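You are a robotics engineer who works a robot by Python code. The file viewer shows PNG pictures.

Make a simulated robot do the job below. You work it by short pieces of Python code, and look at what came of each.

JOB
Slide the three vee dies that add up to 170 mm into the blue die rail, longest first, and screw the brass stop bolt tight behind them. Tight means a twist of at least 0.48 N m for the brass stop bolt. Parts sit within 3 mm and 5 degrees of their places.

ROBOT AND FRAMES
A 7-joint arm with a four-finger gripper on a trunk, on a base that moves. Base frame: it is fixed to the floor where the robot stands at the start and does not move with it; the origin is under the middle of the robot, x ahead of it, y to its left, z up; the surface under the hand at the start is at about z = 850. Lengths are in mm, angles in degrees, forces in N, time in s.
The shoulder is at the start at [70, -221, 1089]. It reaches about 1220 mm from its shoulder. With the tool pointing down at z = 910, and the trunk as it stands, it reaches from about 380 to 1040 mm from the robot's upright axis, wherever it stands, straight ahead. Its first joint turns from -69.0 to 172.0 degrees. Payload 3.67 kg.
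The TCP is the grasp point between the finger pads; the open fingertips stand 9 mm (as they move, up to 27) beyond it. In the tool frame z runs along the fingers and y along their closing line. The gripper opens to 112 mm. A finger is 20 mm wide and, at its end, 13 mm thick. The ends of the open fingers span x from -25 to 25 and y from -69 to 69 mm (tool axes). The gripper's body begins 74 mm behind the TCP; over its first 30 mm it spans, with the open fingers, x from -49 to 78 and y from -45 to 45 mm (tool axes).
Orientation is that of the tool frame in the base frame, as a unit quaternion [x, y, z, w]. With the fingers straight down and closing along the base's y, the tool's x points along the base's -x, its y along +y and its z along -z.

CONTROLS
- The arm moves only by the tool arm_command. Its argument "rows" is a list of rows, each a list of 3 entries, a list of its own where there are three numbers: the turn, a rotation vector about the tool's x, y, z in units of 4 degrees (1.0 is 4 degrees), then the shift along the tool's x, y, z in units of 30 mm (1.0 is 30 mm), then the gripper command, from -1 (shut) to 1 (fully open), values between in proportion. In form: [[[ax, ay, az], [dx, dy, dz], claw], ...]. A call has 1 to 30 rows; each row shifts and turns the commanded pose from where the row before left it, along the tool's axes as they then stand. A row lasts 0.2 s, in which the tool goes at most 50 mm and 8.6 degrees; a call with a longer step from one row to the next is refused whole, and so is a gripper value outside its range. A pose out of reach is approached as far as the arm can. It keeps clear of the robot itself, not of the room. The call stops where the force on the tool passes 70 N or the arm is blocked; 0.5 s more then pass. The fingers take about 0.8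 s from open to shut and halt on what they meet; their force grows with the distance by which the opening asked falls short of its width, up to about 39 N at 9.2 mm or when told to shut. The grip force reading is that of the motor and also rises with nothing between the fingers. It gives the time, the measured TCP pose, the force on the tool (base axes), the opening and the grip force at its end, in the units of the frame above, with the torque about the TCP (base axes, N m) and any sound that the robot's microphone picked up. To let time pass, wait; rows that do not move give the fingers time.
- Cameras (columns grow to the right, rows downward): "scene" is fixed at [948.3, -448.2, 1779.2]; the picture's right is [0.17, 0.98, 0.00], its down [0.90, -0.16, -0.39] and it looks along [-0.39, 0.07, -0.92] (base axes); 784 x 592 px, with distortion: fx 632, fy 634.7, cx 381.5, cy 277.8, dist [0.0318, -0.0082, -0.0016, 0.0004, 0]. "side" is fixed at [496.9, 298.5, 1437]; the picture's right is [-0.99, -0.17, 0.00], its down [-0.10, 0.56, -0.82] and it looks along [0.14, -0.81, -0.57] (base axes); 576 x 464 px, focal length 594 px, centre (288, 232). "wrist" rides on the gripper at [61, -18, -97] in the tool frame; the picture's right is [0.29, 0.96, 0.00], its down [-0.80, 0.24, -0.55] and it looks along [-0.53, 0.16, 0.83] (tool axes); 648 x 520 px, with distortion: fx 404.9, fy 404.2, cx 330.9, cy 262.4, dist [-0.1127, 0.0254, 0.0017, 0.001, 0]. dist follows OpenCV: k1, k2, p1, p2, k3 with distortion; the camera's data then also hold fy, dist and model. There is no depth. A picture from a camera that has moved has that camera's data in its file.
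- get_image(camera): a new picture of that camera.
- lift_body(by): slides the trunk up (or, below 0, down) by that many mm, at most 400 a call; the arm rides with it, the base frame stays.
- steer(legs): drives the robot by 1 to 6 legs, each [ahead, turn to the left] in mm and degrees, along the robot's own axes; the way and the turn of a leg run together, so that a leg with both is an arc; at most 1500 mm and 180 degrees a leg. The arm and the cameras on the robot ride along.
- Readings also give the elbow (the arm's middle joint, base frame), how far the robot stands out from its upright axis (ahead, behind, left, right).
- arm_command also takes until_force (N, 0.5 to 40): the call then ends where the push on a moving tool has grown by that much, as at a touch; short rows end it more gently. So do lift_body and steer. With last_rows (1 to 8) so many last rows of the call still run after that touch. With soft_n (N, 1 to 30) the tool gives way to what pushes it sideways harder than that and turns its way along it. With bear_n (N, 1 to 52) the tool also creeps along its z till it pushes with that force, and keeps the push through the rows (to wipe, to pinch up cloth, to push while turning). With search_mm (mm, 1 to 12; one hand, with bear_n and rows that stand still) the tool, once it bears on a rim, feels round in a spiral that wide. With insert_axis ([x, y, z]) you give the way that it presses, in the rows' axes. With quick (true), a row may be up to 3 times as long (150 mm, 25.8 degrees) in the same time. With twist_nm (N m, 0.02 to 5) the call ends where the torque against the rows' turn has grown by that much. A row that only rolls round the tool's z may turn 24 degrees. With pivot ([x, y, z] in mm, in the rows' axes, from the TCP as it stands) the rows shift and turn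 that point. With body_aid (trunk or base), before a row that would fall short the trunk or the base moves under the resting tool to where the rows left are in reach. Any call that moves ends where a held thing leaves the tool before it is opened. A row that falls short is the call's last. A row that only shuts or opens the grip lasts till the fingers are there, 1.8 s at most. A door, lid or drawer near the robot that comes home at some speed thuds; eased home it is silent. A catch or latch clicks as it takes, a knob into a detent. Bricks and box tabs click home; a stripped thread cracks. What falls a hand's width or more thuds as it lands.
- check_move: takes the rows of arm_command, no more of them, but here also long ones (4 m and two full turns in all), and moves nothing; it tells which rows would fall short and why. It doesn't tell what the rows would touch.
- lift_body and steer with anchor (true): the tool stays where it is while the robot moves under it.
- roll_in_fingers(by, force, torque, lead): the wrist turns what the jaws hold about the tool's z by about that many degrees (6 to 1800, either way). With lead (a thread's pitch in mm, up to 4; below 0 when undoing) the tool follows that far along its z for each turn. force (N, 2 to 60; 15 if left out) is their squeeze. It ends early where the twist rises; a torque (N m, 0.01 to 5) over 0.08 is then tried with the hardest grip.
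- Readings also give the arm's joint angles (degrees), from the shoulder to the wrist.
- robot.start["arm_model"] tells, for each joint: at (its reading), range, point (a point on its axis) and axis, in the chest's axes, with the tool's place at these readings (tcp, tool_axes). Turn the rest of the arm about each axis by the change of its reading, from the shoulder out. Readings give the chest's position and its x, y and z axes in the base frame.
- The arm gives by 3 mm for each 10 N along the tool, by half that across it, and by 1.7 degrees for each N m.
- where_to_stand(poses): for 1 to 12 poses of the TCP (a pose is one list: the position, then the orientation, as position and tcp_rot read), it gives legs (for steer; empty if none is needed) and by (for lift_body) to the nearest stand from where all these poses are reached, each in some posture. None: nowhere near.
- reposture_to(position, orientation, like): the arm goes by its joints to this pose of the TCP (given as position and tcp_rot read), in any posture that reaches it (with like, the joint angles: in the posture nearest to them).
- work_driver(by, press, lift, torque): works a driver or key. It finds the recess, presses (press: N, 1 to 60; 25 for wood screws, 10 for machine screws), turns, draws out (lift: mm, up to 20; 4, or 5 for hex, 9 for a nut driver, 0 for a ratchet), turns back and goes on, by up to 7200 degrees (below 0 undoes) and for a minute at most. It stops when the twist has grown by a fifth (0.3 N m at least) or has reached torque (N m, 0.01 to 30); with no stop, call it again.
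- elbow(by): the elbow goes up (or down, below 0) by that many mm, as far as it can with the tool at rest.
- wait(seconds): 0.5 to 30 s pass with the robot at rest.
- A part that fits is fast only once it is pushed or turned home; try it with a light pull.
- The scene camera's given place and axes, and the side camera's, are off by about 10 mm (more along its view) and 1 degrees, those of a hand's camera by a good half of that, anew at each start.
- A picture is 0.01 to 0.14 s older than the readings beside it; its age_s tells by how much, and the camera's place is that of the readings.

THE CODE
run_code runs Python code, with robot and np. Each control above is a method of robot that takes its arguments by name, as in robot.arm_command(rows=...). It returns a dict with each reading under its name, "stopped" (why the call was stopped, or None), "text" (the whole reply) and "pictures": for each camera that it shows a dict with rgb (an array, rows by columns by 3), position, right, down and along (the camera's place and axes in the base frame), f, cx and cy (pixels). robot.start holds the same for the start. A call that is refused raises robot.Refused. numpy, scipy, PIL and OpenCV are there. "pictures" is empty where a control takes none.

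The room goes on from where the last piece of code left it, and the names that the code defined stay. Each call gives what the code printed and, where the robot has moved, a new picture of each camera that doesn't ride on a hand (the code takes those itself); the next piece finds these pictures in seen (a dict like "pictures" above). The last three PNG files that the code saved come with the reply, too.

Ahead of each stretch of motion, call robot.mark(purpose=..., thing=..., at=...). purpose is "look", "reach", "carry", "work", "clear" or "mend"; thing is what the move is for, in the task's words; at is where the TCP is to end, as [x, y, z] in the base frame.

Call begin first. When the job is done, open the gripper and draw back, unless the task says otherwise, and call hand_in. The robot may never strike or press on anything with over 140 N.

Request:
begin()

```text
The code runs in /workdir/runs/start0.
clock: 0.0
position: [426.9, -596.7, 1148.2]
tcp_rot: [0.0, 1.0, 0.001, 0.0]
contact_force: [-0.6, -0.5, -0.1]
wrist_torque: [-0.02, -0.02, 0.0]
opening: 112.0
gripper_force: 0.0
joint angles: [169.6, -0.4, -51.5, 116.6, 10.0, -57.5, -56.4]
elbow: [184.7, -244.2, 1598.4]
trunk travel left (down, up): [-537.0, 303.0]
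robot x, y, heading: [1.1, -1.8, 0.0]
stands out: [492.0, 280.0, 300.0, 675.0]
chest position: [-0.3, -0.6, 1089.0]
chest axes: [[1.0, 0.0, -0.0001], [0.0, 1.0, 0.0004], [0.0001, -0.0004, 1.0]]
at 0 s; pictures: scene, side
```

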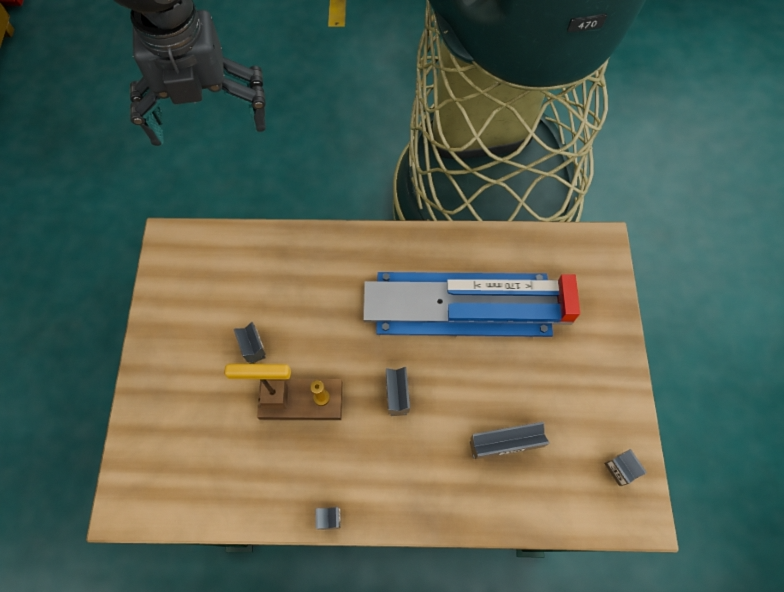

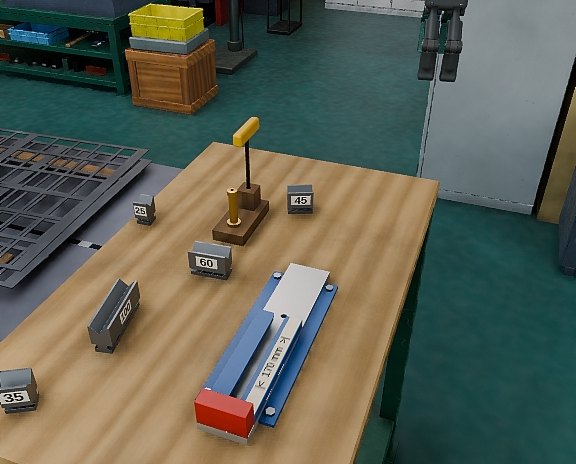

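```python
from PIL import Image
import cv2, json
print(robot.start.keys())
print(robot.start['arm_model'])
for k,v in robot.start['pictures'].items():
    print(k,{a:b for a,b in v.items() if a!='rgb'})
P0=robot.start['pictures']
def crop(img,box,s,name):
    im=Image.fromarray(img).crop(box); im=im.resize((int(im.width*s),int(im.height*s)),Image.BICUBIC); im.save(name)
crop(P0['scene']['rgb'],(340,250,600,360),5,'a.png')
crop(P0['side']['rgb'],(170,240,370,460),5,'b.png')
crop(P0['side']['rgb'],(110,100,330,300),5,'c.png')
```

```text
dict_keys(['stopped', 'text', 'clock', 'position', 'tcp_rot', 'contact_force', 'wrist_torque', 'opening', 'gripper_force', 'joint angles', 'elbow', 'trunk travel left (down, up)', 'robot x, y, heading', 'stands out', 'chest position', 'chest axes', 'pictures', 'arm_model'])
{'at': [169.6, -0.37, -51.51, 116.61, 9.98, -57.52, -56.4], 'range': [[-66.0, 170.0], [-23.0, 147.0], [-147.0, 147.0], [2.0, 144.0], [-164.0, 164.0], [-115.0, 115.0], [-172.0, 172.0]], 'point': [[69.9, -135.7, 0.1], [69.9, -221.0, 0.2], [98.1, -219.9, 153.6], [186.2, -246.0, 507.7], [273.9, -366.6, 455.8], [426.4, -596.0, 280.8], [426.5, -596.1, 225.8]], 'axis': [[0.0, -1.0, 0.0004], [0.9836, -0.0001, -0.1805], [0.1805, 0.0069, 0.9836], [0.7691, 0.6223, -0.1455], [0.4673, -0.703, -0.5361], [-0.8331, -0.5532, -0.0008], [0.0012, -0.0003, -1.0]], 'slides': [False, False, False, False, False, False, False], 'tcp': [426.7, -596.1, 59.3], 'tool_axes': [[-1.0, 0.0003, -0.0012], [0.0003, 1.0, -0.0003], [0.0012, -0.0003, -1.0]]}
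scene {'position': array([ 948.3, -448.2, 1779.2]), 'right': array([0.1739, 0.9848, 0.    ]), 'down': array([ 0.9047, -0.1597, -0.3949]), 'along': array([-0.3889,  0.0687, -0.9187]), 'f': 632.0, 'cx': 381.5, 'cy': 277.8, 'fy': 634.7, 'dist': array([ 0.0318, -0.0082, -0.0016,  0.0004,  0.    ]), 'model': 'radial', 'age_s': 0.043}
wrist {'position': array([ 365.8, -614.2, 1243.9]), 'right': array([-0.2865,  0.9581,  0.0018]), 'down': array([0.798 , 0.2375, 0.5539]), 'along': array([ 0.5301,  0.1601, -0.8327]), 'f': 404.9, 'cx': 330.9, 'cy': 262.4, 'fy': 404.2, 'dist': array([-0.1127,  0.0254,  0.0017,  0.001 ,  0.    ]), 'model': 'radial', 'age_s': 0.049}
side {'position': array([ 496.9,  298.5, 1437. ]), 'right': array([-0.9857, -0.1683,  0.    ]), 'down': array([-0.0954,  0.5585, -0.824 ]), 'along': array([ 0.1387, -0.8123, -0.5665]), 'f': 594.5, 'cx': 288.0, 'cy': 232.0, 'age_s': 0.081}
at 0 s; pictures: a.png, b.png, c.png
```

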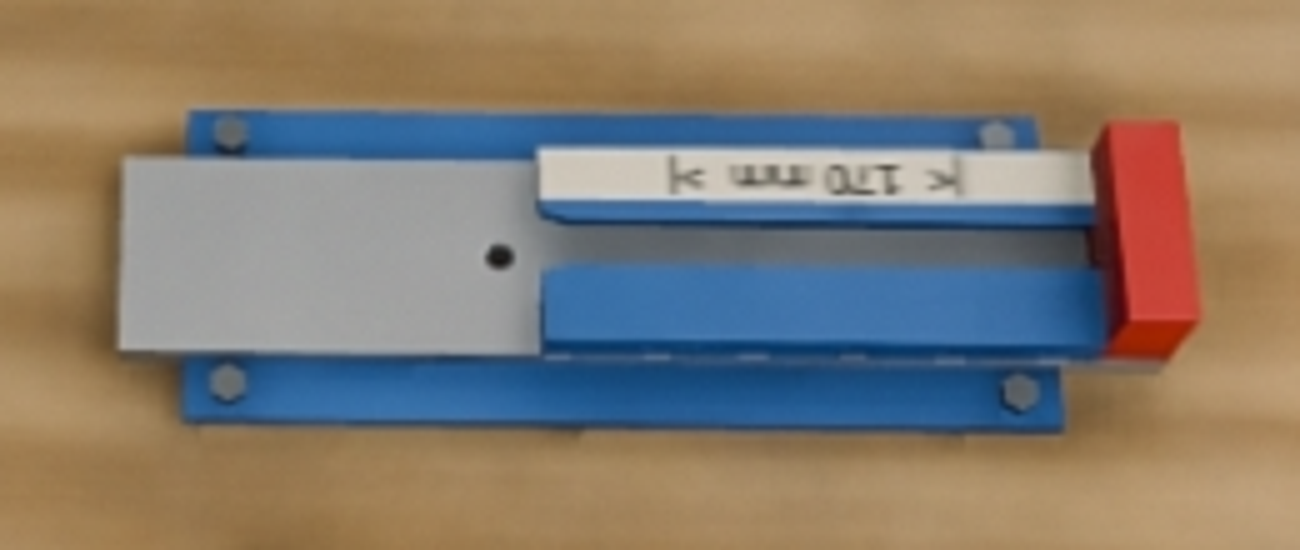

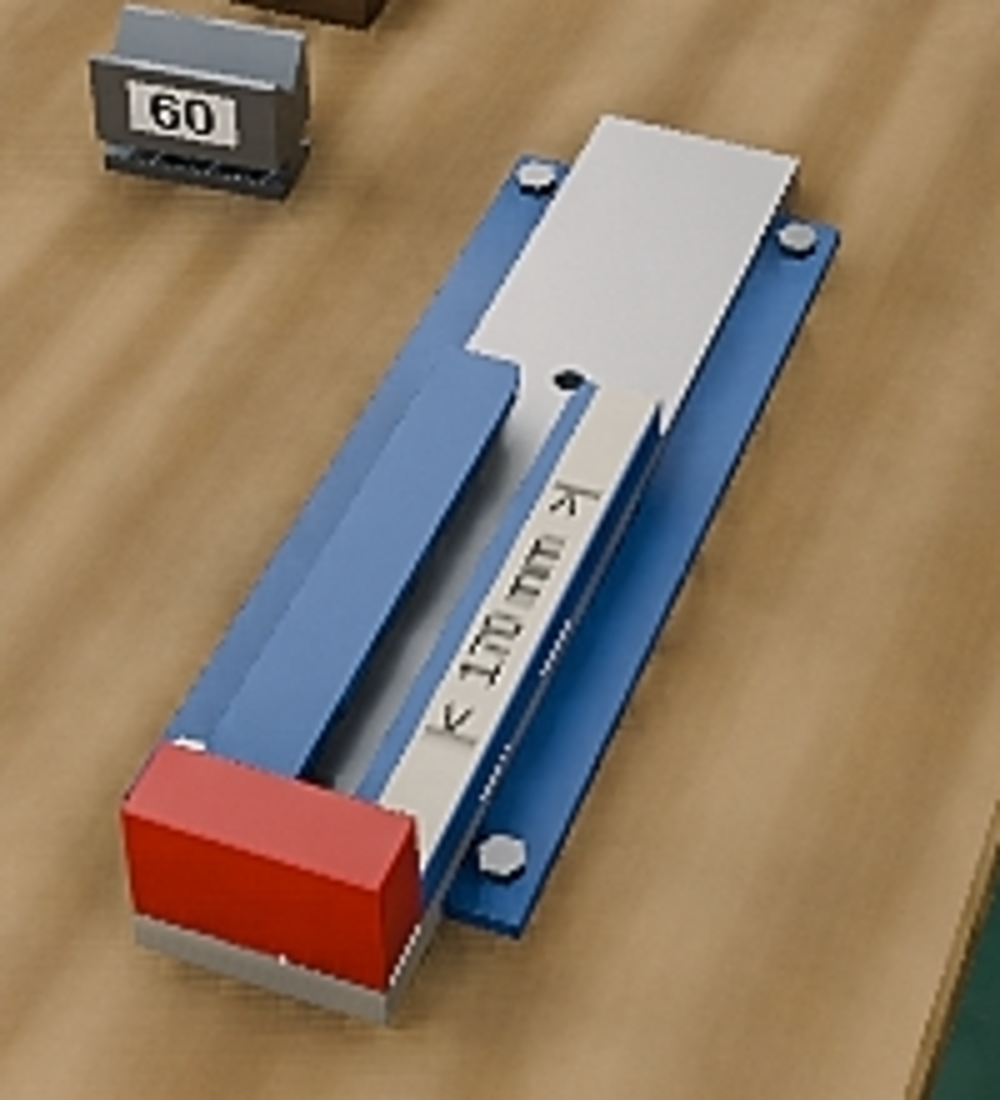

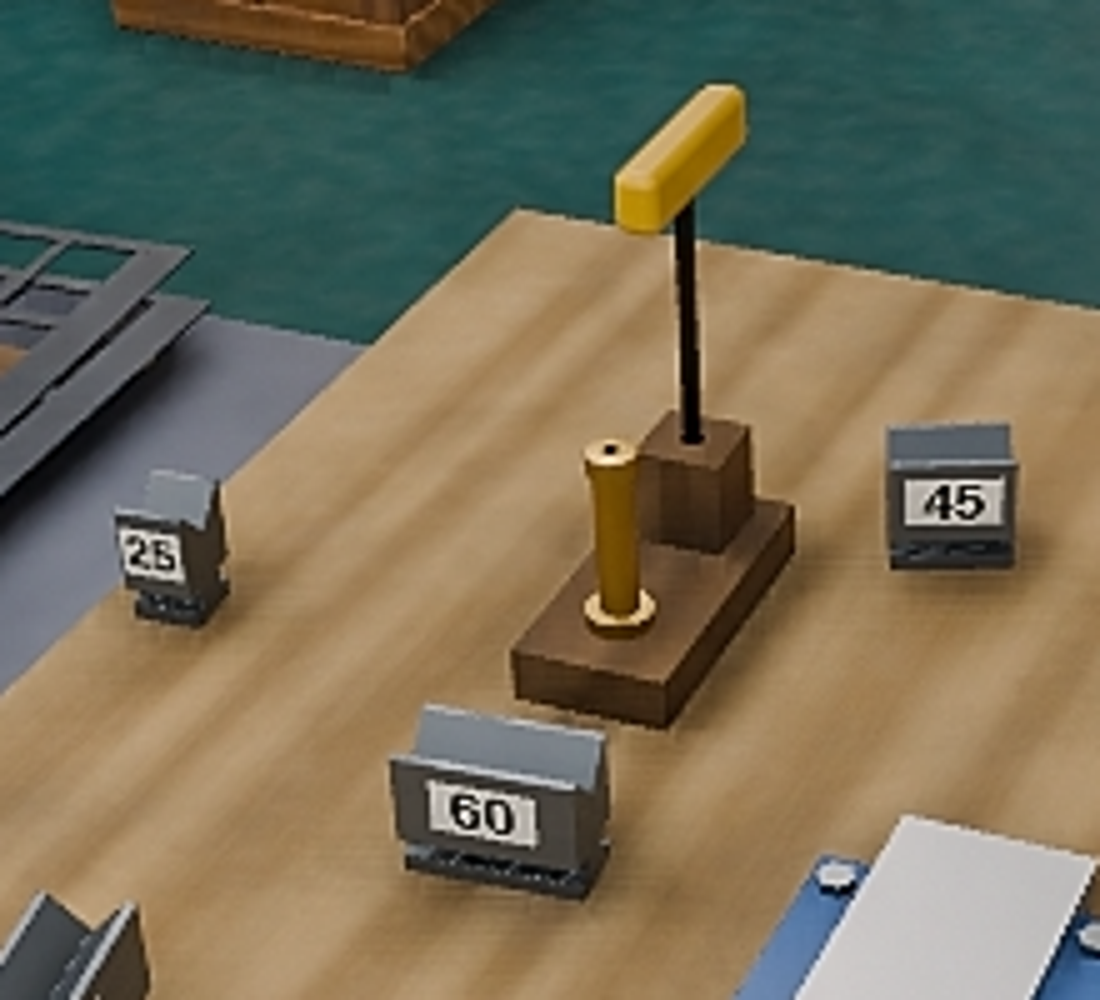

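```python
crop(P0['side']['rgb'],(0,260,160,420),6,'a.png')
crop(P0['scene']['rgb'],(210,305,430,545),5,'b.png')
crop(P0['scene']['rgb'],(455,400,665,500),6,'c.png')
```

```text
at 0 s; pictures: a.png, b.png, c.png
```

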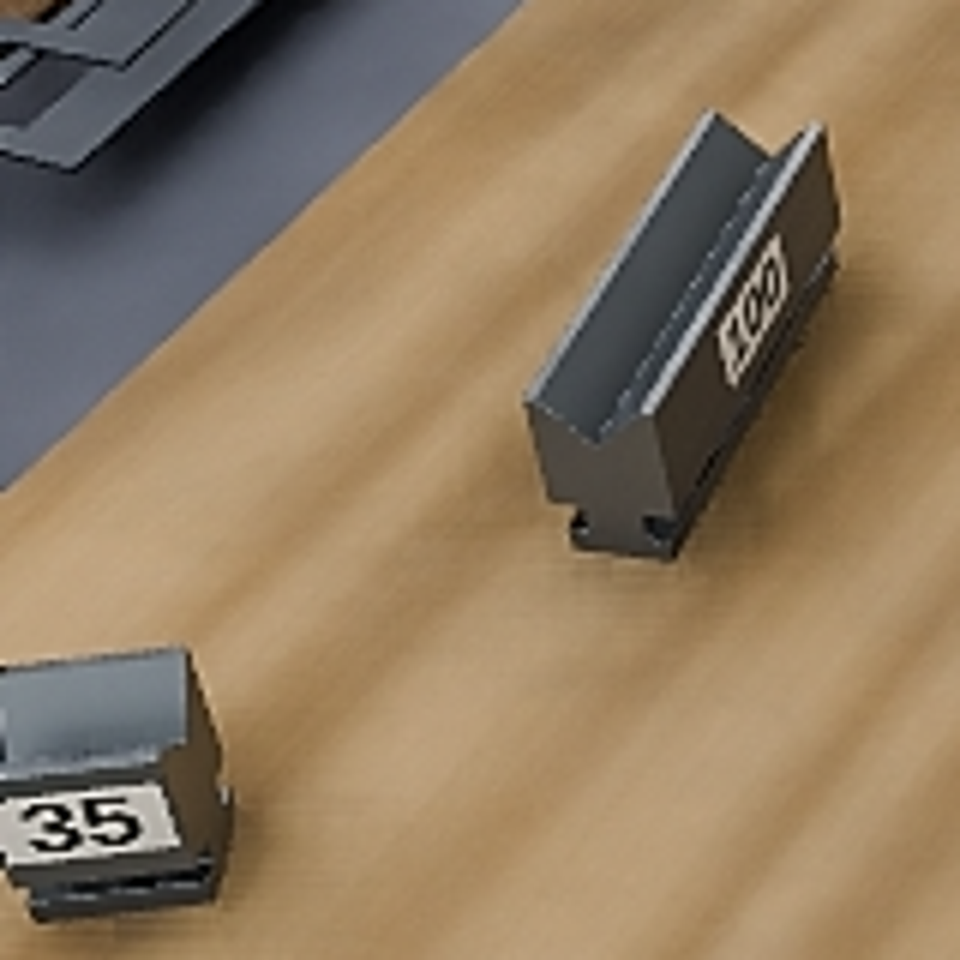

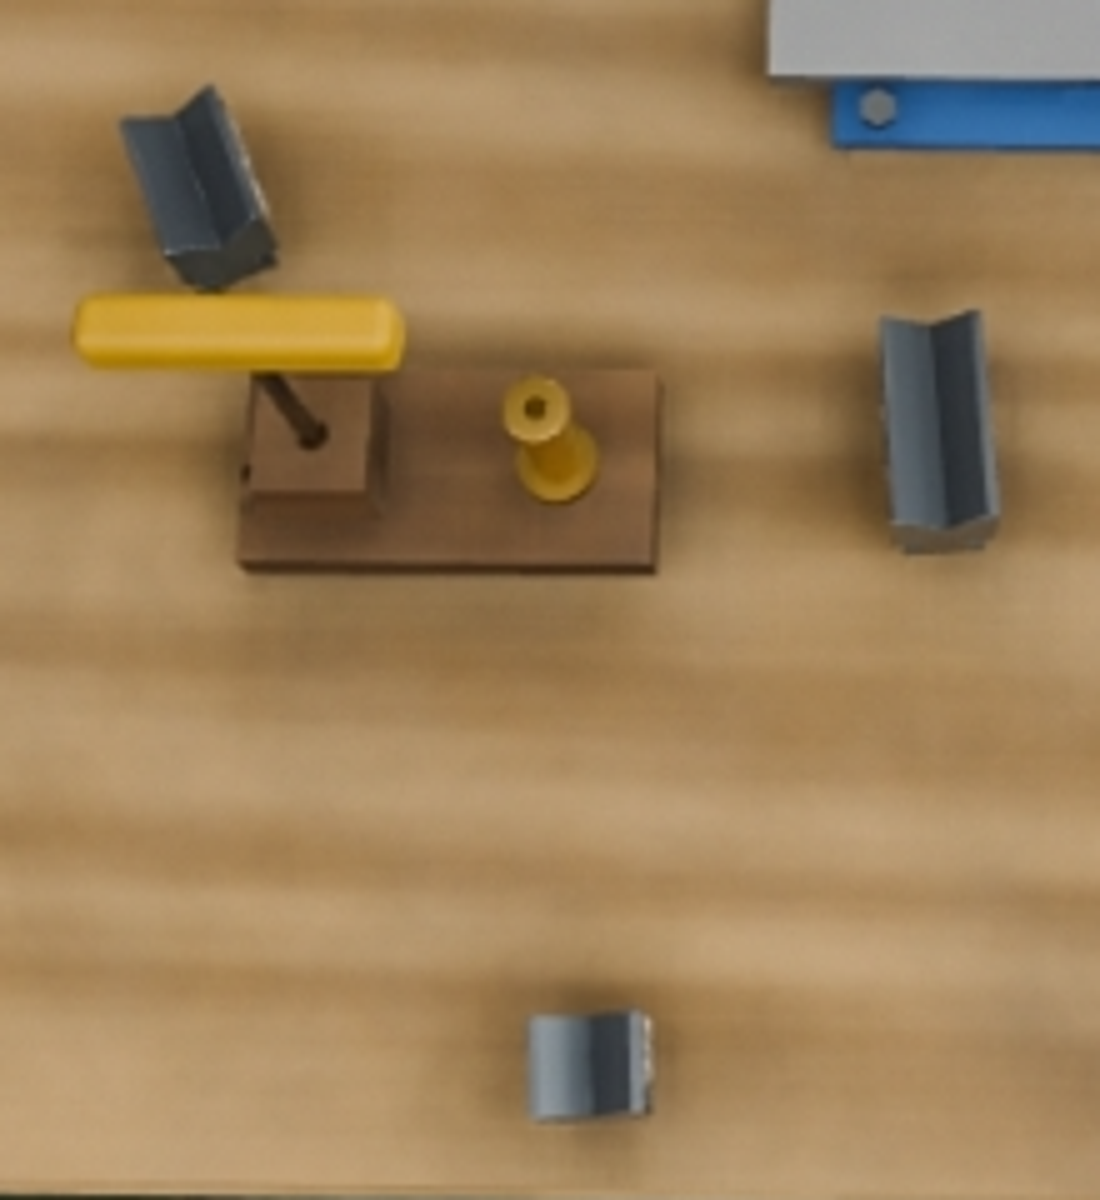

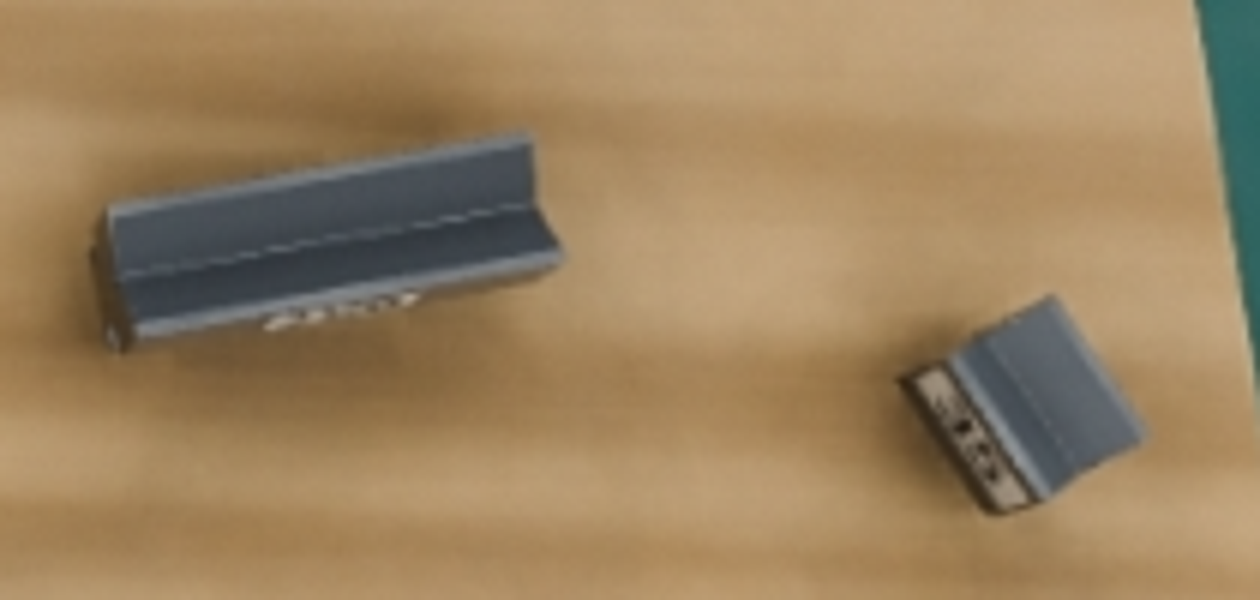

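```python
crop(P0['wrist']['rgb'],(0,0,648,520),2,'a.png')
```

```text
at 0 s; pictures: a.png
```

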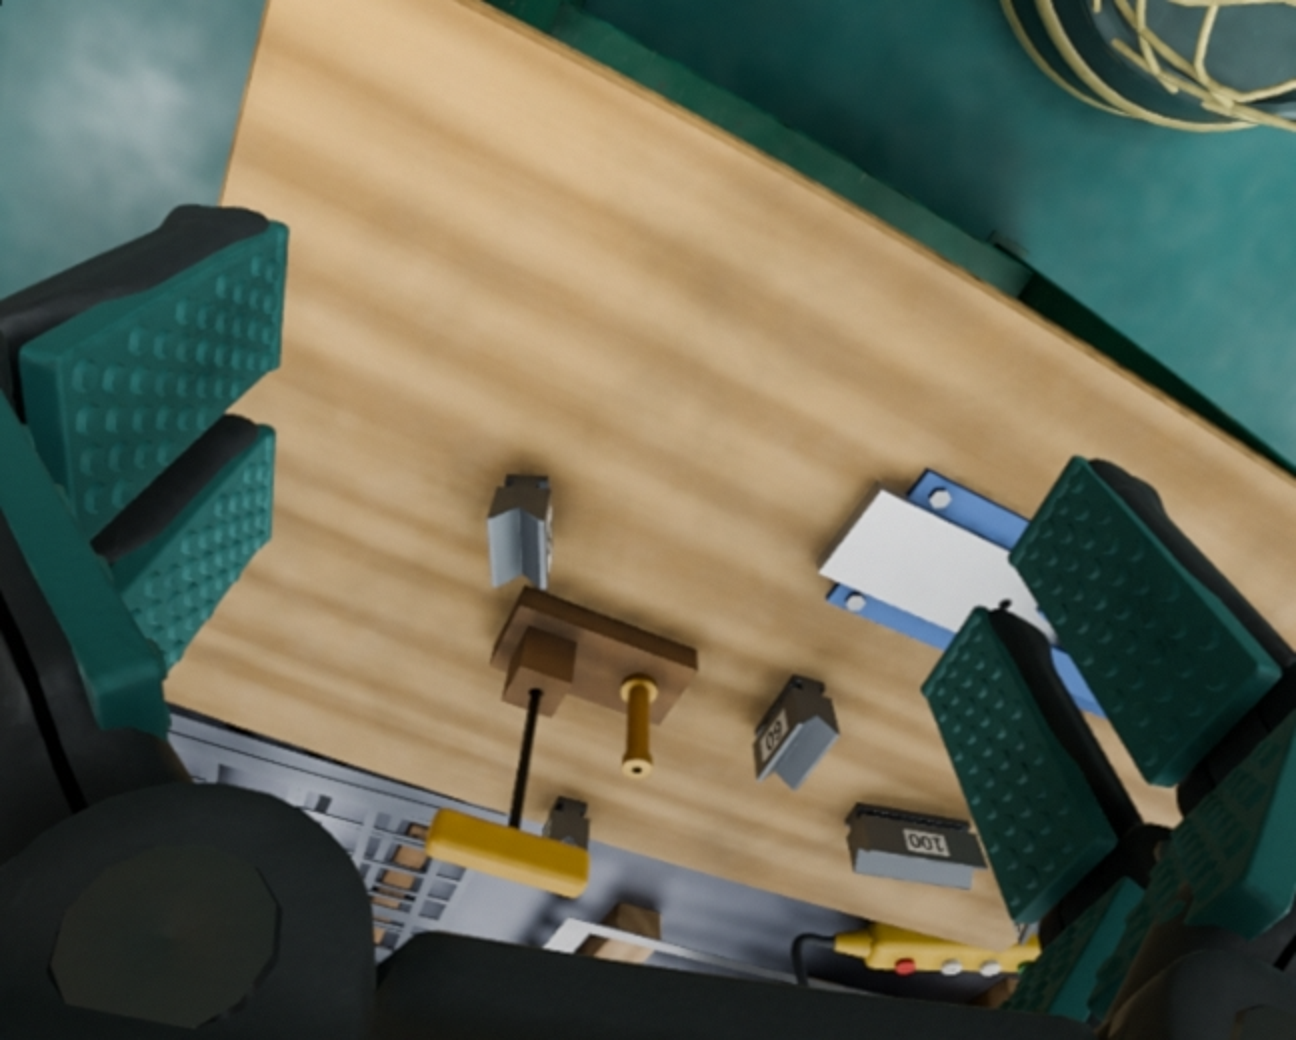

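```python
from scipy.spatial.transform import Rotation as Rot
from scipy.optimize import least_squares
np.set_printoptions(precision=2,suppress=True,linewidth=150)
def camR(c):
    R=np.array([c['right'],c['down'],c['along']]).T
    U,_,Vt=np.linalg.svd(R); return U@Vt
def intr(c):
    return np.array([[c['f'],0,c['cx']],[0,c.get('fy',c['f']),c['cy']],[0,0,1.]]), np.array(c.get('dist',np.zeros(5)),float)
class Cam:
    def __init__(s,R,p,K,d,rgb=None): s.R=R;s.p=np.array(p,float);s.K=K;s.d=d;s.rgb=rgb
    def proj(s,X):
        X=np.asarray(X,float); q=(X-s.p)@s.R
        x=q[...,0]/q[...,2]; y=q[...,1]/q[...,2]; r2=x*x+y*y
        k1,k2,p1,p2,k3=s.d; g=1+k1*r2+k2*r2*r2+k3*r2**3
        xd=x*g+2*p1*x*y+p2*(r2+2*x*x); yd=y*g+p1*(r2+2*y*y)+2*p2*x*y
        return np.stack([s.K[0,0]*xd+s.K[0,2],s.K[1,1]*yd+s.K[1,2]],-1)
    def ray(s,uv):
        n=cv2.undistortPointsIter(np.array([[uv]],float),s.K,s.d,None,None,(3,50,1e-9))[0,0]
        v=s.R@np.array([n[0],n[1],1.]); return v/np.linalg.norm(v)
    def onz(s,uv,z):
        v=s.ray(uv); return s.p+v*(z-s.p[2])/v[2]
def mk(c):
    K,d=intr(c); return Cam(camR(c),c['position'],K,d,c['rgb'])
def tri(obs):
    A=np.zeros((3,3));b=np.zeros(3)
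    for c,uv in obs:
        v=c.ray(uv);M=np.eye(3)-np.outer(v,v);A+=M;b+=M@c.p
    X=np.linalg.solve(A,b)
    return X,[np.round(c.proj(X)-uv,1) for c,uv in obs]
C={k:mk(v) for k,v in P0.items()}
sa=lambda x,y:(340+x/5,250+y/5); sb=lambda x,y:(210+x/5,305+y/5); sc=lambda x,y:(455+x/6,400+y/6)
db=lambda x,y:(170+x/5,240+y/5); dc=lambda x,y:(110+x/5,100+y/5); da=lambda x,y:(x/6,260+y/6)
w0=lambda x,y:(x/2,y/2)
OBS={
'pl_n':{'scene':sa(122,157),'side':db(800,158),'wrist':w0(882,490)},
'pl_f':{'scene':sa(119,350),'side':db(604,116),'wrist':w0(820,572)},
'hole':{'scene':sa(499,257),'side':db(568,380),'wrist':w0(1005,605)},
'b_nl':{'scene':sa(230,131),'side':db(797,236),'wrist':w0(939,498)},
'b_fl':{'scene':sa(227,382),'side':db(536,174),'wrist':w0(855,603)},
'b_nr':{'scene':sa(996,134),'side':db(501,853)},
'r_nl':{'scene':sa(1110,122),'side':db(414,816)},
'r_nr':{'scene':sa(1177,122),'side':db(379,890)},
'r_fr':{'scene':sa(1199,319),'side':db(124,806)},
'r_fl':{'scene':sa(1128,319),'side':db(168,742)},
'bolt_top':{'scene':sb(536,407),'side':dc(610,450),'wrist':w0(637,769)},
'key_hole':{'scene':sb(314,436),'side':dc(692,438),'wrist':w0(535,692)},
'd100_nr':{'scene':sc(531,130),'side':da(654,415)},
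'd100_fr':{'scene':sc(564,262),'side':da(525,402),'wrist':w0(970,888)},
'd100_nl':{'scene':sc(107,206),'side':da(823,123)},
'd100_fl':{'scene':sc(134,340),'side':da(707,109),'wrist':w0(853,873)},
'd45_nl':{'scene':sb(120,121),'side':dc(1010,424),'wrist':w0(487,518)},
'd45_nr':{'scene':sb(213,85),'side':dc(1017,464)},
'd45_fl':{'scene':sb(164,254),'side':dc(888,428),'wrist':w0(492,586)},
'd45_fr':{'scene':sb(260,219),'side':dc(890,466),'wrist':w0(547,588)},
'd60_nl':{'scene':sb(880,317),'side':dc(606,732)},
'd60_nr':{'scene':sb(980,311),'side':dc(582,790)},
'd60_fl':{'scene':sb(891,522),'side':dc(425,705)},
'd60_fr':{'scene':sb(997,515),'side':dc(390,760)},
'd25_nl':{'scene':sb(530,1016),'side':dc(220,476)},
'd25_nr':{'scene':sb(640,1012),'side':dc(187,523)},
'd25_fl':{'scene':sb(531,1120),'side':dc(152,470)},
'd25_fr':{'scene':sb(642,1114),'side':dc(115,514)},
't_nl':{'scene':(147,218.5),'side':(439.5,181)},
't_fl':{'scene':(87,541.5),'side':dc(516,208)},
}
for k,o in OBS.items():
    X,e=tri([(C[c],uv) for c,uv in o.items()]); print(k,X,e)
```

```text
pl_n [ 556.52 -419.58  860.58] [array([-8.2, -1.2]), array([-1.8,  4.6]), array([6.5, 5.2])]
pl_f [ 619.92 -430.9   860.49] [array([-8.3, -1.1]), array([-1.8,  4.4]), array([6.1, 4.7])]
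hole [ 610.65 -308.54  860.82] [array([-7.7, -1.1]), array([-2.7,  4.9]), array([5.2, 4.4])]
b_nl [ 553.18 -384.31  858.49] [array([-8.2, -1. ]), array([-1.7,  4.9]), array([6.4, 5.4])]
b_fl [ 636.17 -399.94  859.7 ] [array([-8.3, -0.8]), array([-2. ,  4.3]), array([6.1, 4.4])]
b_nr [ 599.37 -140.65  872.94] [array([-2.7, -3.5]), array([-5.5,  2. ])]
r_nl [ 614.6  -118.72  908.9 ] [array([-3.1, -3.9]), array([-6.4,  2.3])]
r_nr [617.89 -98.8  908.07] [array([-3.2, -3.9]), array([-6.5,  2.3])]
r_fr [ 679.17 -111.34  908.04] [array([-3.7, -4. ]), array([-6.8,  2.1])]
r_fl [ 675.1  -131.22  907.01] [array([-3.6, -4.1]), array([-6.7,  2.1])]
bolt_top [ 730.63 -510.81  938.02] [array([-9.5, -0.5]), array([-1.6,  3.4]), array([7.3, 4. ])]
key_hole [ 718.87 -576.22  905.94] [array([-10.3,  -0.9]), array([-1.2,  3.3]), array([8. , 4.1])]
d100_nr [ 821.08 -205.69  905.94] [array([-3.8, -3.9]), array([-5.7,  1.3])]
d100_fr [ 852.09 -210.2   895.32] [array([-8.1, -1.2]), array([-3.9,  4.2]), array([3.2, 3.4])]
d100_nl [ 821.44 -304.16  906.39] [array([-3.3, -3.8]), array([-4.7,  1.1])]
d100_fl [ 852.59 -310.93  896.47] [array([-8.3, -0.9]), array([-3.2,  3.6]), array([4.1, 3.2])]
d45_nl [ 612.28 -624.18  895.19] [array([-10.1,  -1.5]), array([-1.,  3.]), array([9.8, 4.6])]
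d45_nr [ 608.51 -582.69  906.21] [array([-2.1, -3.8]), array([-3.3,  1.5])]
d45_fl [ 655.43 -614.38  895.26] [array([-9.8, -1.2]), array([-1.1,  2.8]), array([8.9, 3.9])]
d45_fr [ 649.61 -585.73  895.39] [array([-9.6, -1.3]), array([-1. ,  3.5]), array([7.8, 4.9])]
d60_nl [ 710.67 -403.7   907.19] [array([-2.7, -4. ]), array([-4.3,  1.5])]
d60_nr [ 712.26 -375.84  905.3 ] [array([-3.3, -4.7]), array([-5.2,  1.7])]
d60_fl [ 768.84 -410.62  906.05] [array([-2.5, -3.5]), array([-3.7,  1.1])]
d60_fr [ 771.48 -381.68  905.63] [array([-2.8, -3.8]), array([-4.1,  1.2])]
d25_nl [ 877.65 -525.79  909.07] [array([-2.9, -4.2]), array([-3.7,  0.9])]
d25_nr [ 880.61 -498.28  906.41] [array([-3.4, -4.8]), array([-4.4,  1.1])]
d25_fl [ 902.86 -528.65  907.55] [array([-2.7, -3.8]), array([-3.3,  0.8])]
d25_fr [ 905.96 -500.83  906.23] [array([-2.9, -4.1]), array([-3.7,  0.8])]
t_nl [ 381.73 -742.56  860.97] [array([-1.7, -3.7]), array([-3. ,  1.8])]
t_fl [ 861.36 -833.77  863.94] [array([-2.3, -4. ]), array([-2.6,  0.9])]
at 0 s; pictures: none, as the robot has not moved
```

```python
def crop(img,box,s,name=None,gamma=1.0):
    if gamma!=1: img=(255*(img/255.)**gamma).astype(np.uint8)
    im=Image.fromarray(img).crop(box); im=im.resize((int(im.width*s),int(im.height*s)),Image.BICUBIC)
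    if name: im.save(name)
    return im
crop(P0['scene']['rgb'],(120,50,280,160),8,'a.png',0.6)
crop(P0['side']['rgb'],(400,0,490,90),10,'b.png',0.6)
i1=crop(P0['wrist']['rgb'],(60,90,170,300),5,None,0.7); i2=crop(P0['wrist']['rgb'],(450,210,580,420),5,None,0.7)
im=Image.new('RGB',(1200,1050)); im.paste(i1,(0,0)); im.paste(i2,(550,0)); im.save('c.png')
print(robot.start['position'],robot.start['tcp_rot'])
```

```text
[426.9, -596.7, 1148.2] [0.0, 1.0, 0.001, 0.0]
at 0 s; pictures: a.png, b.png, c.png
```

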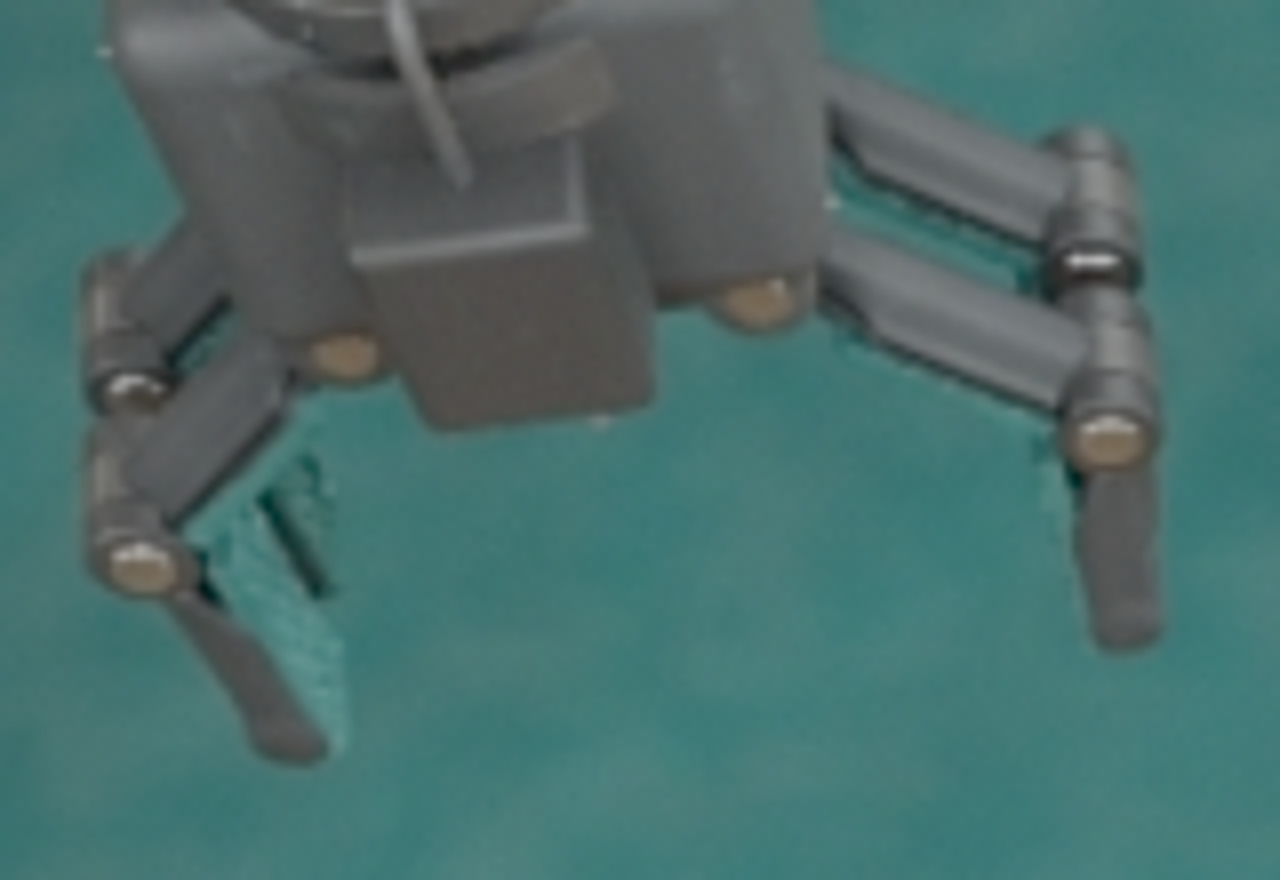

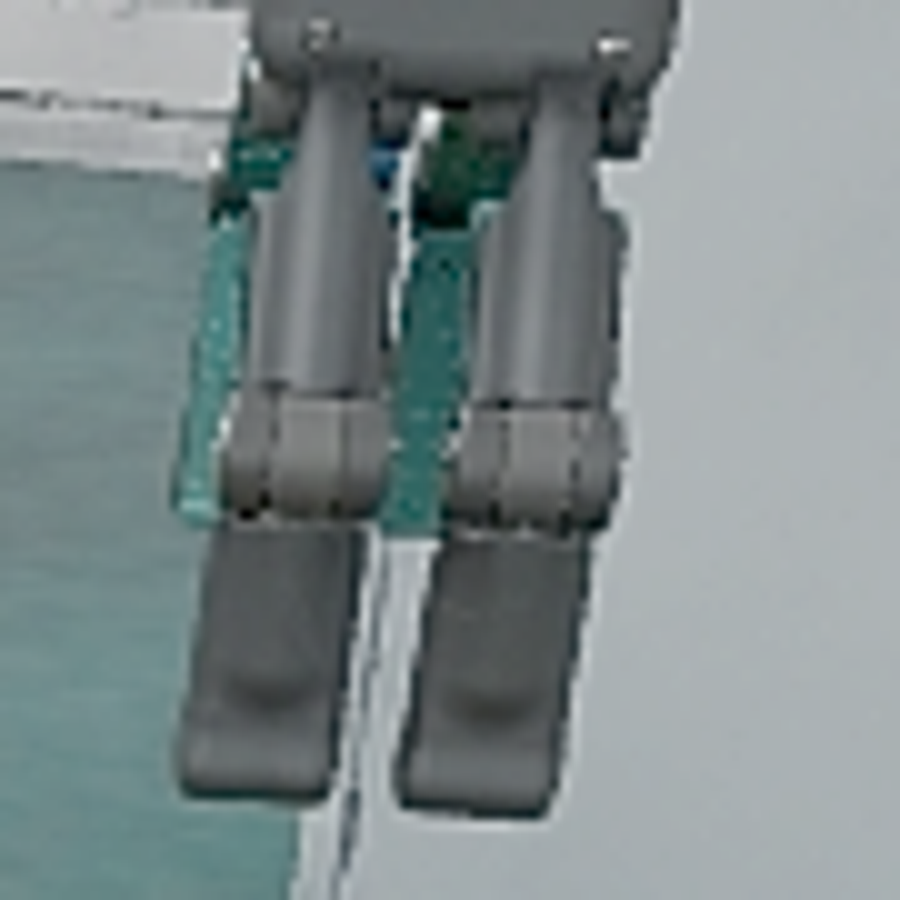

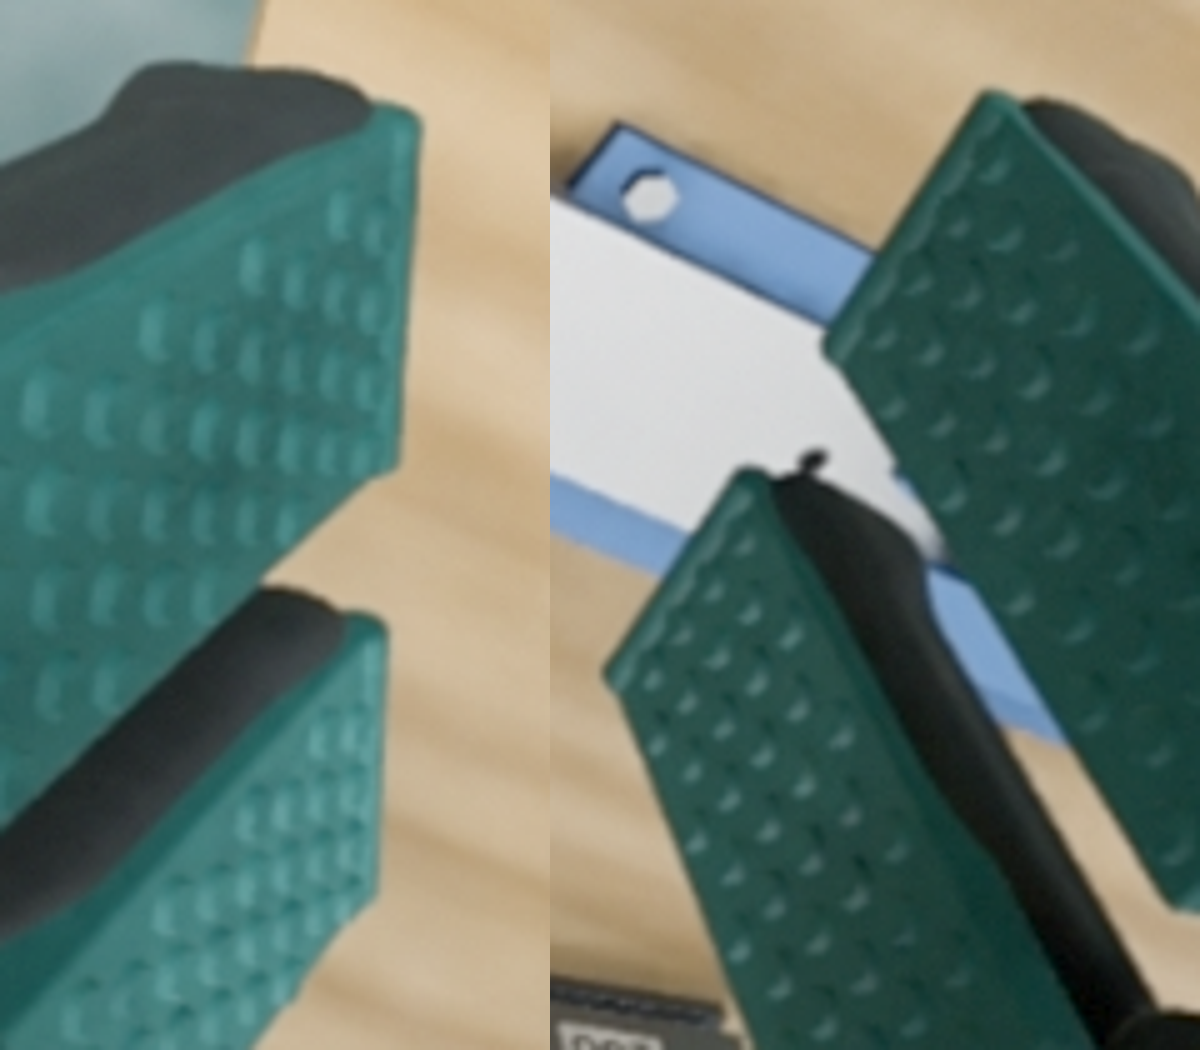

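```python
def pose(r): return np.array(r['position'],float),Rot.from_quat(r['tcp_rot']).as_matrix()
p0,R0=pose(robot.start)
Wm_R=R0.T@C['wrist'].R; Wm_p=R0.T@(C['wrist'].p-p0)
print(Wm_p,Wm_R.T)
WK,Wd=C['wrist'].K,C['wrist'].d
# wrist views: name -> nominal cam
WV={'wrist':C['wrist']}
wl=lambda x,y:(60+x/5,90+y/5); wr=lambda x,y:(450+(x-550)/5,210+y/5)
FING=[((1,1,-1),wl(421,115)),((1,0,-1),wl(399,468)),((-1,0,-1),wl(389,622)),((-1,1,-1),wl(377,898)),
      ((1,1,1),wr(985,88)),((1,0,1),wr(820,349)),((-1,0,1),wr(740,466)),((-1,1,1),wr(602,676))]
def adj(c,d): return Cam(c.R@Rot.from_rotvec(np.radians(d[3:6])).as_matrix(),c.p+c.R@d[:3],c.K,c.d,c.rgb)
Wtool=Cam(Wm_R,Wm_p,WK,Wd)
def fres(x):
    c=adj(Wtool,x[:6]); xo,xi,yy,zz=x[6:10]
    r=[(c.proj([s*(xo if o else xi),t*yy,zz])-uv)/0.7 for (s,o,t),uv in FING]
    return np.concatenate(r+[x[:3]/4,x[3:6]/0.5,[(xo-25)/.5,(xi-5)/.7,(yy-56)/.7,(zz-9)/.7]])
s=least_squares(fres,np.r_[np.zeros(6),25,5,56,9]); print(s.x,s.fun)
```

```text
[ 61.1  -17.31 -95.73] [[ 0.29  0.96  0.  ]
 [-0.8   0.24 -0.55]
 [-0.53  0.16  0.83]]
[-0.76 -0.65  2.59  0.11  0.14 -0.24 24.95  5.   56.21  8.92] [ 0.12 -0.09 -0.38  0.07  0.08  0.53  0.22 -0.47  0.26 -0.35 -0.69  0.17  0.26  0.28  0.15 -0.17 -0.19 -0.16  0.65  0.22  0.29 -0.48 -0.1   0.01
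  0.31 -0.11]
at 0 s; pictures: none, as the robot has not moved
```

```python
WP={'wrist':(p0,R0,P0['wrist']['rgb'])}
def wcam(mount,p,R,d=np.zeros(6),rgb=None):
    R=Rot.from_rotvec(np.radians(d[3:6])).as_matrix()@R; p=p+d[:3]
    return Cam(R@mount.R,p+R@mount.p,WK,Wd,rgb)
# gripper points seen by fixed cams: (cam, world point, uv, sigma)
FIX=[('side',p0+R0@np.array([0,62,9]),(400+36.2,80.7),1.5),
     ('scene',p0+R0@np.array([-25,62.5,8]),(120+1122/8,50+650/8),1.5),
     ('scene',p0+R0@np.array([-25,-62.5,8]),(120+305/8,50+763/8),1.5)]
LEVEL=[[k for k in OBS if k[0]=='d'],['pl_n','pl_f','hole'],['b_nl','b_fl','b_nr'],['r_nl','r_nr','r_fl','r_fr'],['t_nl','t_fl']]
DIST=[('d100_nr','d100_nl',100),('d100_fr','d100_fl',100),('d60_nl','d60_fl',60),('d60_nr','d60_fr',60),('d45_nl','d45_fl',45),('d45_nr','d45_fr',45)]
def BA(verbose=True):
    global CA,PT,MOUNT
    keys=list(OBS); wv=list(WP)
    init={'scene':C['scene'],'side':C['side']}; init.update({w:wcam(Wtool,WP[w][0],WP[w][1]) for w in wv})
    X0=np.array([tri([(init[c],uv) for c,uv in OBS[k].items()])[0] for k in keys])
    n0=22+6*len(wv)
    def un(x):
        m=adj(Wtool,x[:6]); cs={'scene':adj(C['scene'],x[10:16]),'side':adj(C['side'],x[16:22])}
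        for i,w in enumerate(wv): cs[w]=wcam(m,WP[w][0],WP[w][1],x[22+6*i:28+6*i],WP[w][2])
        return m,cs,dict(zip(keys,x[n0:].reshape(-1,3)))
    byc={c:([i for i,k in enumerate(keys) if c in OBS[k]],np.array([OBS[k][c] for k in keys if c in OBS[k]])) for c in init}
    def res(x):
        m,cs,pt=un(x); XX=x[n0:].reshape(-1,3)
        r=[fres(x[:10]),x[10:13]/[7,7,12],x[13:16]/0.7,x[16:19]/[7,7,12],x[19:22]/0.7]
        for i in range(len(wv)): r.append(x[22+6*i:28+6*i]/[.4,.4,.4,.1,.1,.1])
        for c,(idx,uv) in byc.items():
            if idx: r.append(((cs[c].proj(XX[idx])-uv)/0.6).ravel())
        for c,X,uv,sg in FIX: r.append((cs[c].proj(X)-uv)/sg)
        for g in LEVEL:
            z=np.array([pt[k][2] for k in g]); r.append((z-z.mean())/0.3)
        r.append([(np.linalg.norm(pt[a]-pt[b])-d)/0.7 for a,b,d in DIST])
        return np.concatenate(r)
    x0=np.r_[np.zeros(6),25,5,56,9,np.zeros(n0-10),X0.ravel()]
    s=least_squares(res,x0,loss='soft_l1',f_scale=2,x_scale='jac')
    MOUNT,CA,PT=un(s.x)
    print('cost',s.cost,'mount',s.x[:10],'scene',s.x[10:16],'side',s.x[16:22]); print(s.x[22:n0].reshape(-1,6))
    if verbose:
        for k in keys: print(k,PT[k],{c:np.round(CA[c].proj(PT[k])-uv,1).tolist() for c,uv in OBS[k].items()})
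BA()
```

```text
cost 18.603974569720542 mount [-0.81 -1.1   2.29 -0.12  0.15 -0.25 25.02  5.02 56.31  8.83] scene [-6.49 -3.38 -4.27  0.06 -1.02 -0.39] side [ 4.19 -2.85  1.14 -0.28 -0.09 -0.43]
[[ 0.    0.    0.03  0.02 -0.02 -0.02]]
pl_n [ 552.04 -430.2   860.35] {'scene': [0.2, -0.0], 'side': [-0.2, 0.1], 'wrist': [-0.2, -0.2]}
pl_f [ 615.41 -440.75  860.26] {'scene': [0.2, -0.3], 'side': [0.1, -0.0], 'wrist': [-0.2, 0.2]}
hole [ 605.18 -319.05  860.28] {'scene': [0.1, -0.0], 'side': [-0.2, -0.2], 'wrist': [0.1, -0.2]}
b_nl [ 548.34 -395.32  858.81] {'scene': [-0.2, 0.1], 'side': [0.1, -0.2], 'wrist': [0.2, 0.2]}
b_fl [ 631.52 -409.81  858.89] {'scene': [-0.0, 0.2], 'side': [0.0, -0.0], 'wrist': [0.1, -0.2]}
b_nr [ 590.83 -155.59  858.89] {'scene': [0.2, 0.5], 'side': [0.4, 0.0]}
r_nl [ 606.29 -132.98  895.85] {'scene': [-0.3, 0.2], 'side': [0.0, 0.3]}
r_nr [ 609.5  -112.4   895.77] {'scene': [0.1, 0.0], 'side': [0.1, -0.1]}
r_fr [ 671.82 -124.21  895.81] {'scene': [-0.2, -0.1], 'side': [-0.1, 0.1]}
r_fl [ 667.74 -144.27  895.72] {'scene': [0.0, -0.5], 'side': [-0.3, -0.2]}
bolt_top [ 727.17 -519.3   936.61] {'scene': [-0.1, 0.3], 'side': [0.4, 0.1], 'wrist': [0.1, 0.2]}
key_hole [ 716.42 -585.01  904.24] {'scene': [-0.5, 0.1], 'side': [0.1, 0.1], 'wrist': [0.4, 0.1]}
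d100_nr [ 816.54 -217.72  893.95] {'scene': [-0.1, 0.1], 'side': [0.1, 0.1]}
d100_fr [ 846.13 -217.62  893.8 ] {'scene': [0.2, -0.3], 'side': [0.2, -0.5], 'wrist': [-0.2, 0.5]}
d100_nl [ 817.8  -317.81  893.97] {'scene': [0.1, 0.2], 'side': [0.2, 0.2]}
d100_fl [ 847.64 -317.93  893.98] {'scene': [0.3, -0.0], 'side': [-0.1, 0.1], 'wrist': [-0.0, -0.3]}
d45_nl [ 610.15 -634.12  893.95] {'scene': [-0.1, 0.0], 'side': [-0.0, -0.3], 'wrist': [0.2, -0.3]}
d45_nr [ 603.42 -605.84  893.93] {'scene': [-0.0, -0.0], 'side': [0.1, -0.0]}
d45_fl [ 653.64 -623.78  893.94] {'scene': [0.3, 0.3], 'side': [-0.2, -0.4], 'wrist': [0.1, -0.2]}
d45_fr [ 647.   -594.97  893.93] {'scene': [0.4, -0.1], 'side': [0.2, 0.4], 'wrist': [-0.5, 0.3]}
d60_nl [ 705.98 -421.37  894.  ] {'scene': [-0.3, -0.0], 'side': [0.1, 0.6]}
d60_nr [ 707.87 -392.5   893.9 ] {'scene': [-0.4, -0.8], 'side': [-1.1, 0.1]}
d60_fl [ 765.49 -427.32  893.93] {'scene': [0.3, 0.5], 'side': [0.4, -0.2]}
d60_fr [ 767.73 -397.57  893.91] {'scene': [0.2, 0.0], 'side': [0.2, -0.2]}
d25_nl [ 877.3  -543.81  894.01] {'scene': [-0.3, 0.1], 'side': [-0.0, 0.8]}
d25_nr [ 880.27 -514.85  893.9 ] {'scene': [-0.3, -0.6], 'side': [-1.1, -0.1]}
d25_fl [ 902.78 -546.1   893.94] {'scene': [0.1, 0.2], 'side': [0.3, 0.0]}
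d25_fr [ 905.68 -517.23  893.88] {'scene': [0.1, -0.1], 'side': [-0.2, -0.4]}
t_nl [ 372.01 -774.34  846.91] {'scene': [-0.0, -0.1], 'side': [-0.1, 0.1]}
t_fl [ 863.93 -862.08  846.9 ] {'scene': [-0.0, -0.0], 'side': [-0.1, -0.0]}
at 0 s; pictures: none, as the robot has not moved
```

```python
def onplane(c,uv,p,n):
    v=c.ray(uv); return c.p+v*((np.array(p)-c.p)@n)/(v@n)
for n,uv in dict(tl=(525,402),tr=(654,415),v=(597,440),bl=(548,500),br=(672,515),nl=(581,508),nl2=(585,525),ft=(570,525),fbl=(573,548),fbr=(673,558),nr=(643,515),nr2=(646,535)).items():
    print(n,onplane(CA['side'],da(*uv),[831,-217.7,0],np.array([0,1.,0]))-[831.3,0,0])
def railframe():
    global RO,RU,RV,RANG
    a=(PT['pl_n']+PT['pl_f'])/2; b=(PT['r_nl']+PT['r_fl']+PT['r_nr']+PT['r_fr'])/4
    RU=b-a; RU[2]=0; RU/=np.linalg.norm(RU); RV=np.cross([0,0,1.],RU); RO=PT['hole'].copy(); RANG=np.degrees(np.arctan2(RU[1],RU[0]))
    print(RO,RANG)
railframe()
torail=lambda X:np.array([(X-RO)@RU,(X-RO)@RV,(X-RO)[2]])
fromrail=lambda u,v,w:RO+u*RU+v*RV+np.array([0,0,w])
for k in ['pl_n','pl_f','r_nl','r_fl','r_nr','r_fr','b_nl','b_fl','b_nr']: print(k,torail(PT[k]))
for n,(a,b) in dict(lip_n_out=((537,149),(662,402)),lip_f_out=((544,338),(455,346)),lip_f_in=((544,273),(519,366)),lip_f_in2=((572,265),(516,395)),lip_n_in=((540,212),(597,383))).items():
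    X,e=tri([(CA['scene'],sa(*a)),(CA['side'],db(*b))]); print(n,torail(X),e)
crop(P0['side']['rgb'],(250,300,320,350),16,'a.png')
crop(P0['side']['rgb'],(205,110,285,250),8,'b.png')
crop(P0['wrist']['rgb'],(205,285,360,455),7,'c.png')
```

```text
tl [  15.32 -217.7   892.75]
tr [ -14.68 -217.7   894.07]
v [   0.31 -217.7   883.97]
bl [  15.85 -217.7   862.81]
br [ -13.5  -217.7   863.49]
nl [   8.25 -217.7   861.7 ]
nl2 [   8.31 -217.7   856.37]
ft [  12.   -217.7   855.69]
fbl [  12.7  -217.7   848.29]
fbr [ -11.33 -217.7   849.6 ]
nr [  -6.46 -217.7   862.2 ]
nr2 [  -6.04 -217.7   855.87]
[ 605.18 -319.05  860.28] 79.82263969194643
pl_n [-118.79   32.66    0.06]
pl_f [-117.98  -31.57   -0.02]
r_nl [183.33  31.79  35.56]
r_fl [183.08 -30.69  35.44]
r_nr [204.16  32.26  35.48]
r_fr [203.54 -31.16  35.52]
b_nl [-85.12  42.47  -1.48]
b_fl [-84.68 -41.96  -1.4 ]
b_nr [158.35  43.01  -1.4 ]
lip_n_out [11.47 31.97 11.61] [array([-0.1, -0.1]), array([-0.2,  0.1])]
lip_f_out [ 11.59 -30.23  12.27] [array([-0.4, -0.5]), array([-0.6,  0.2])]
lip_f_in [12.54 -9.8  12.45] [array([-0.1, -0.1]), array([-0.1,  0. ])]
lip_f_in2 [21.62 -6.75 10.66] [array([0.1, 0.1]), array([ 0.1, -0.1])]
lip_n_in [11.32 11.79 11.46] [array([-0.5, -0.7]), array([-0.9,  0.3])]
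at 0 s; pictures: a.png, b.png, c.png
```

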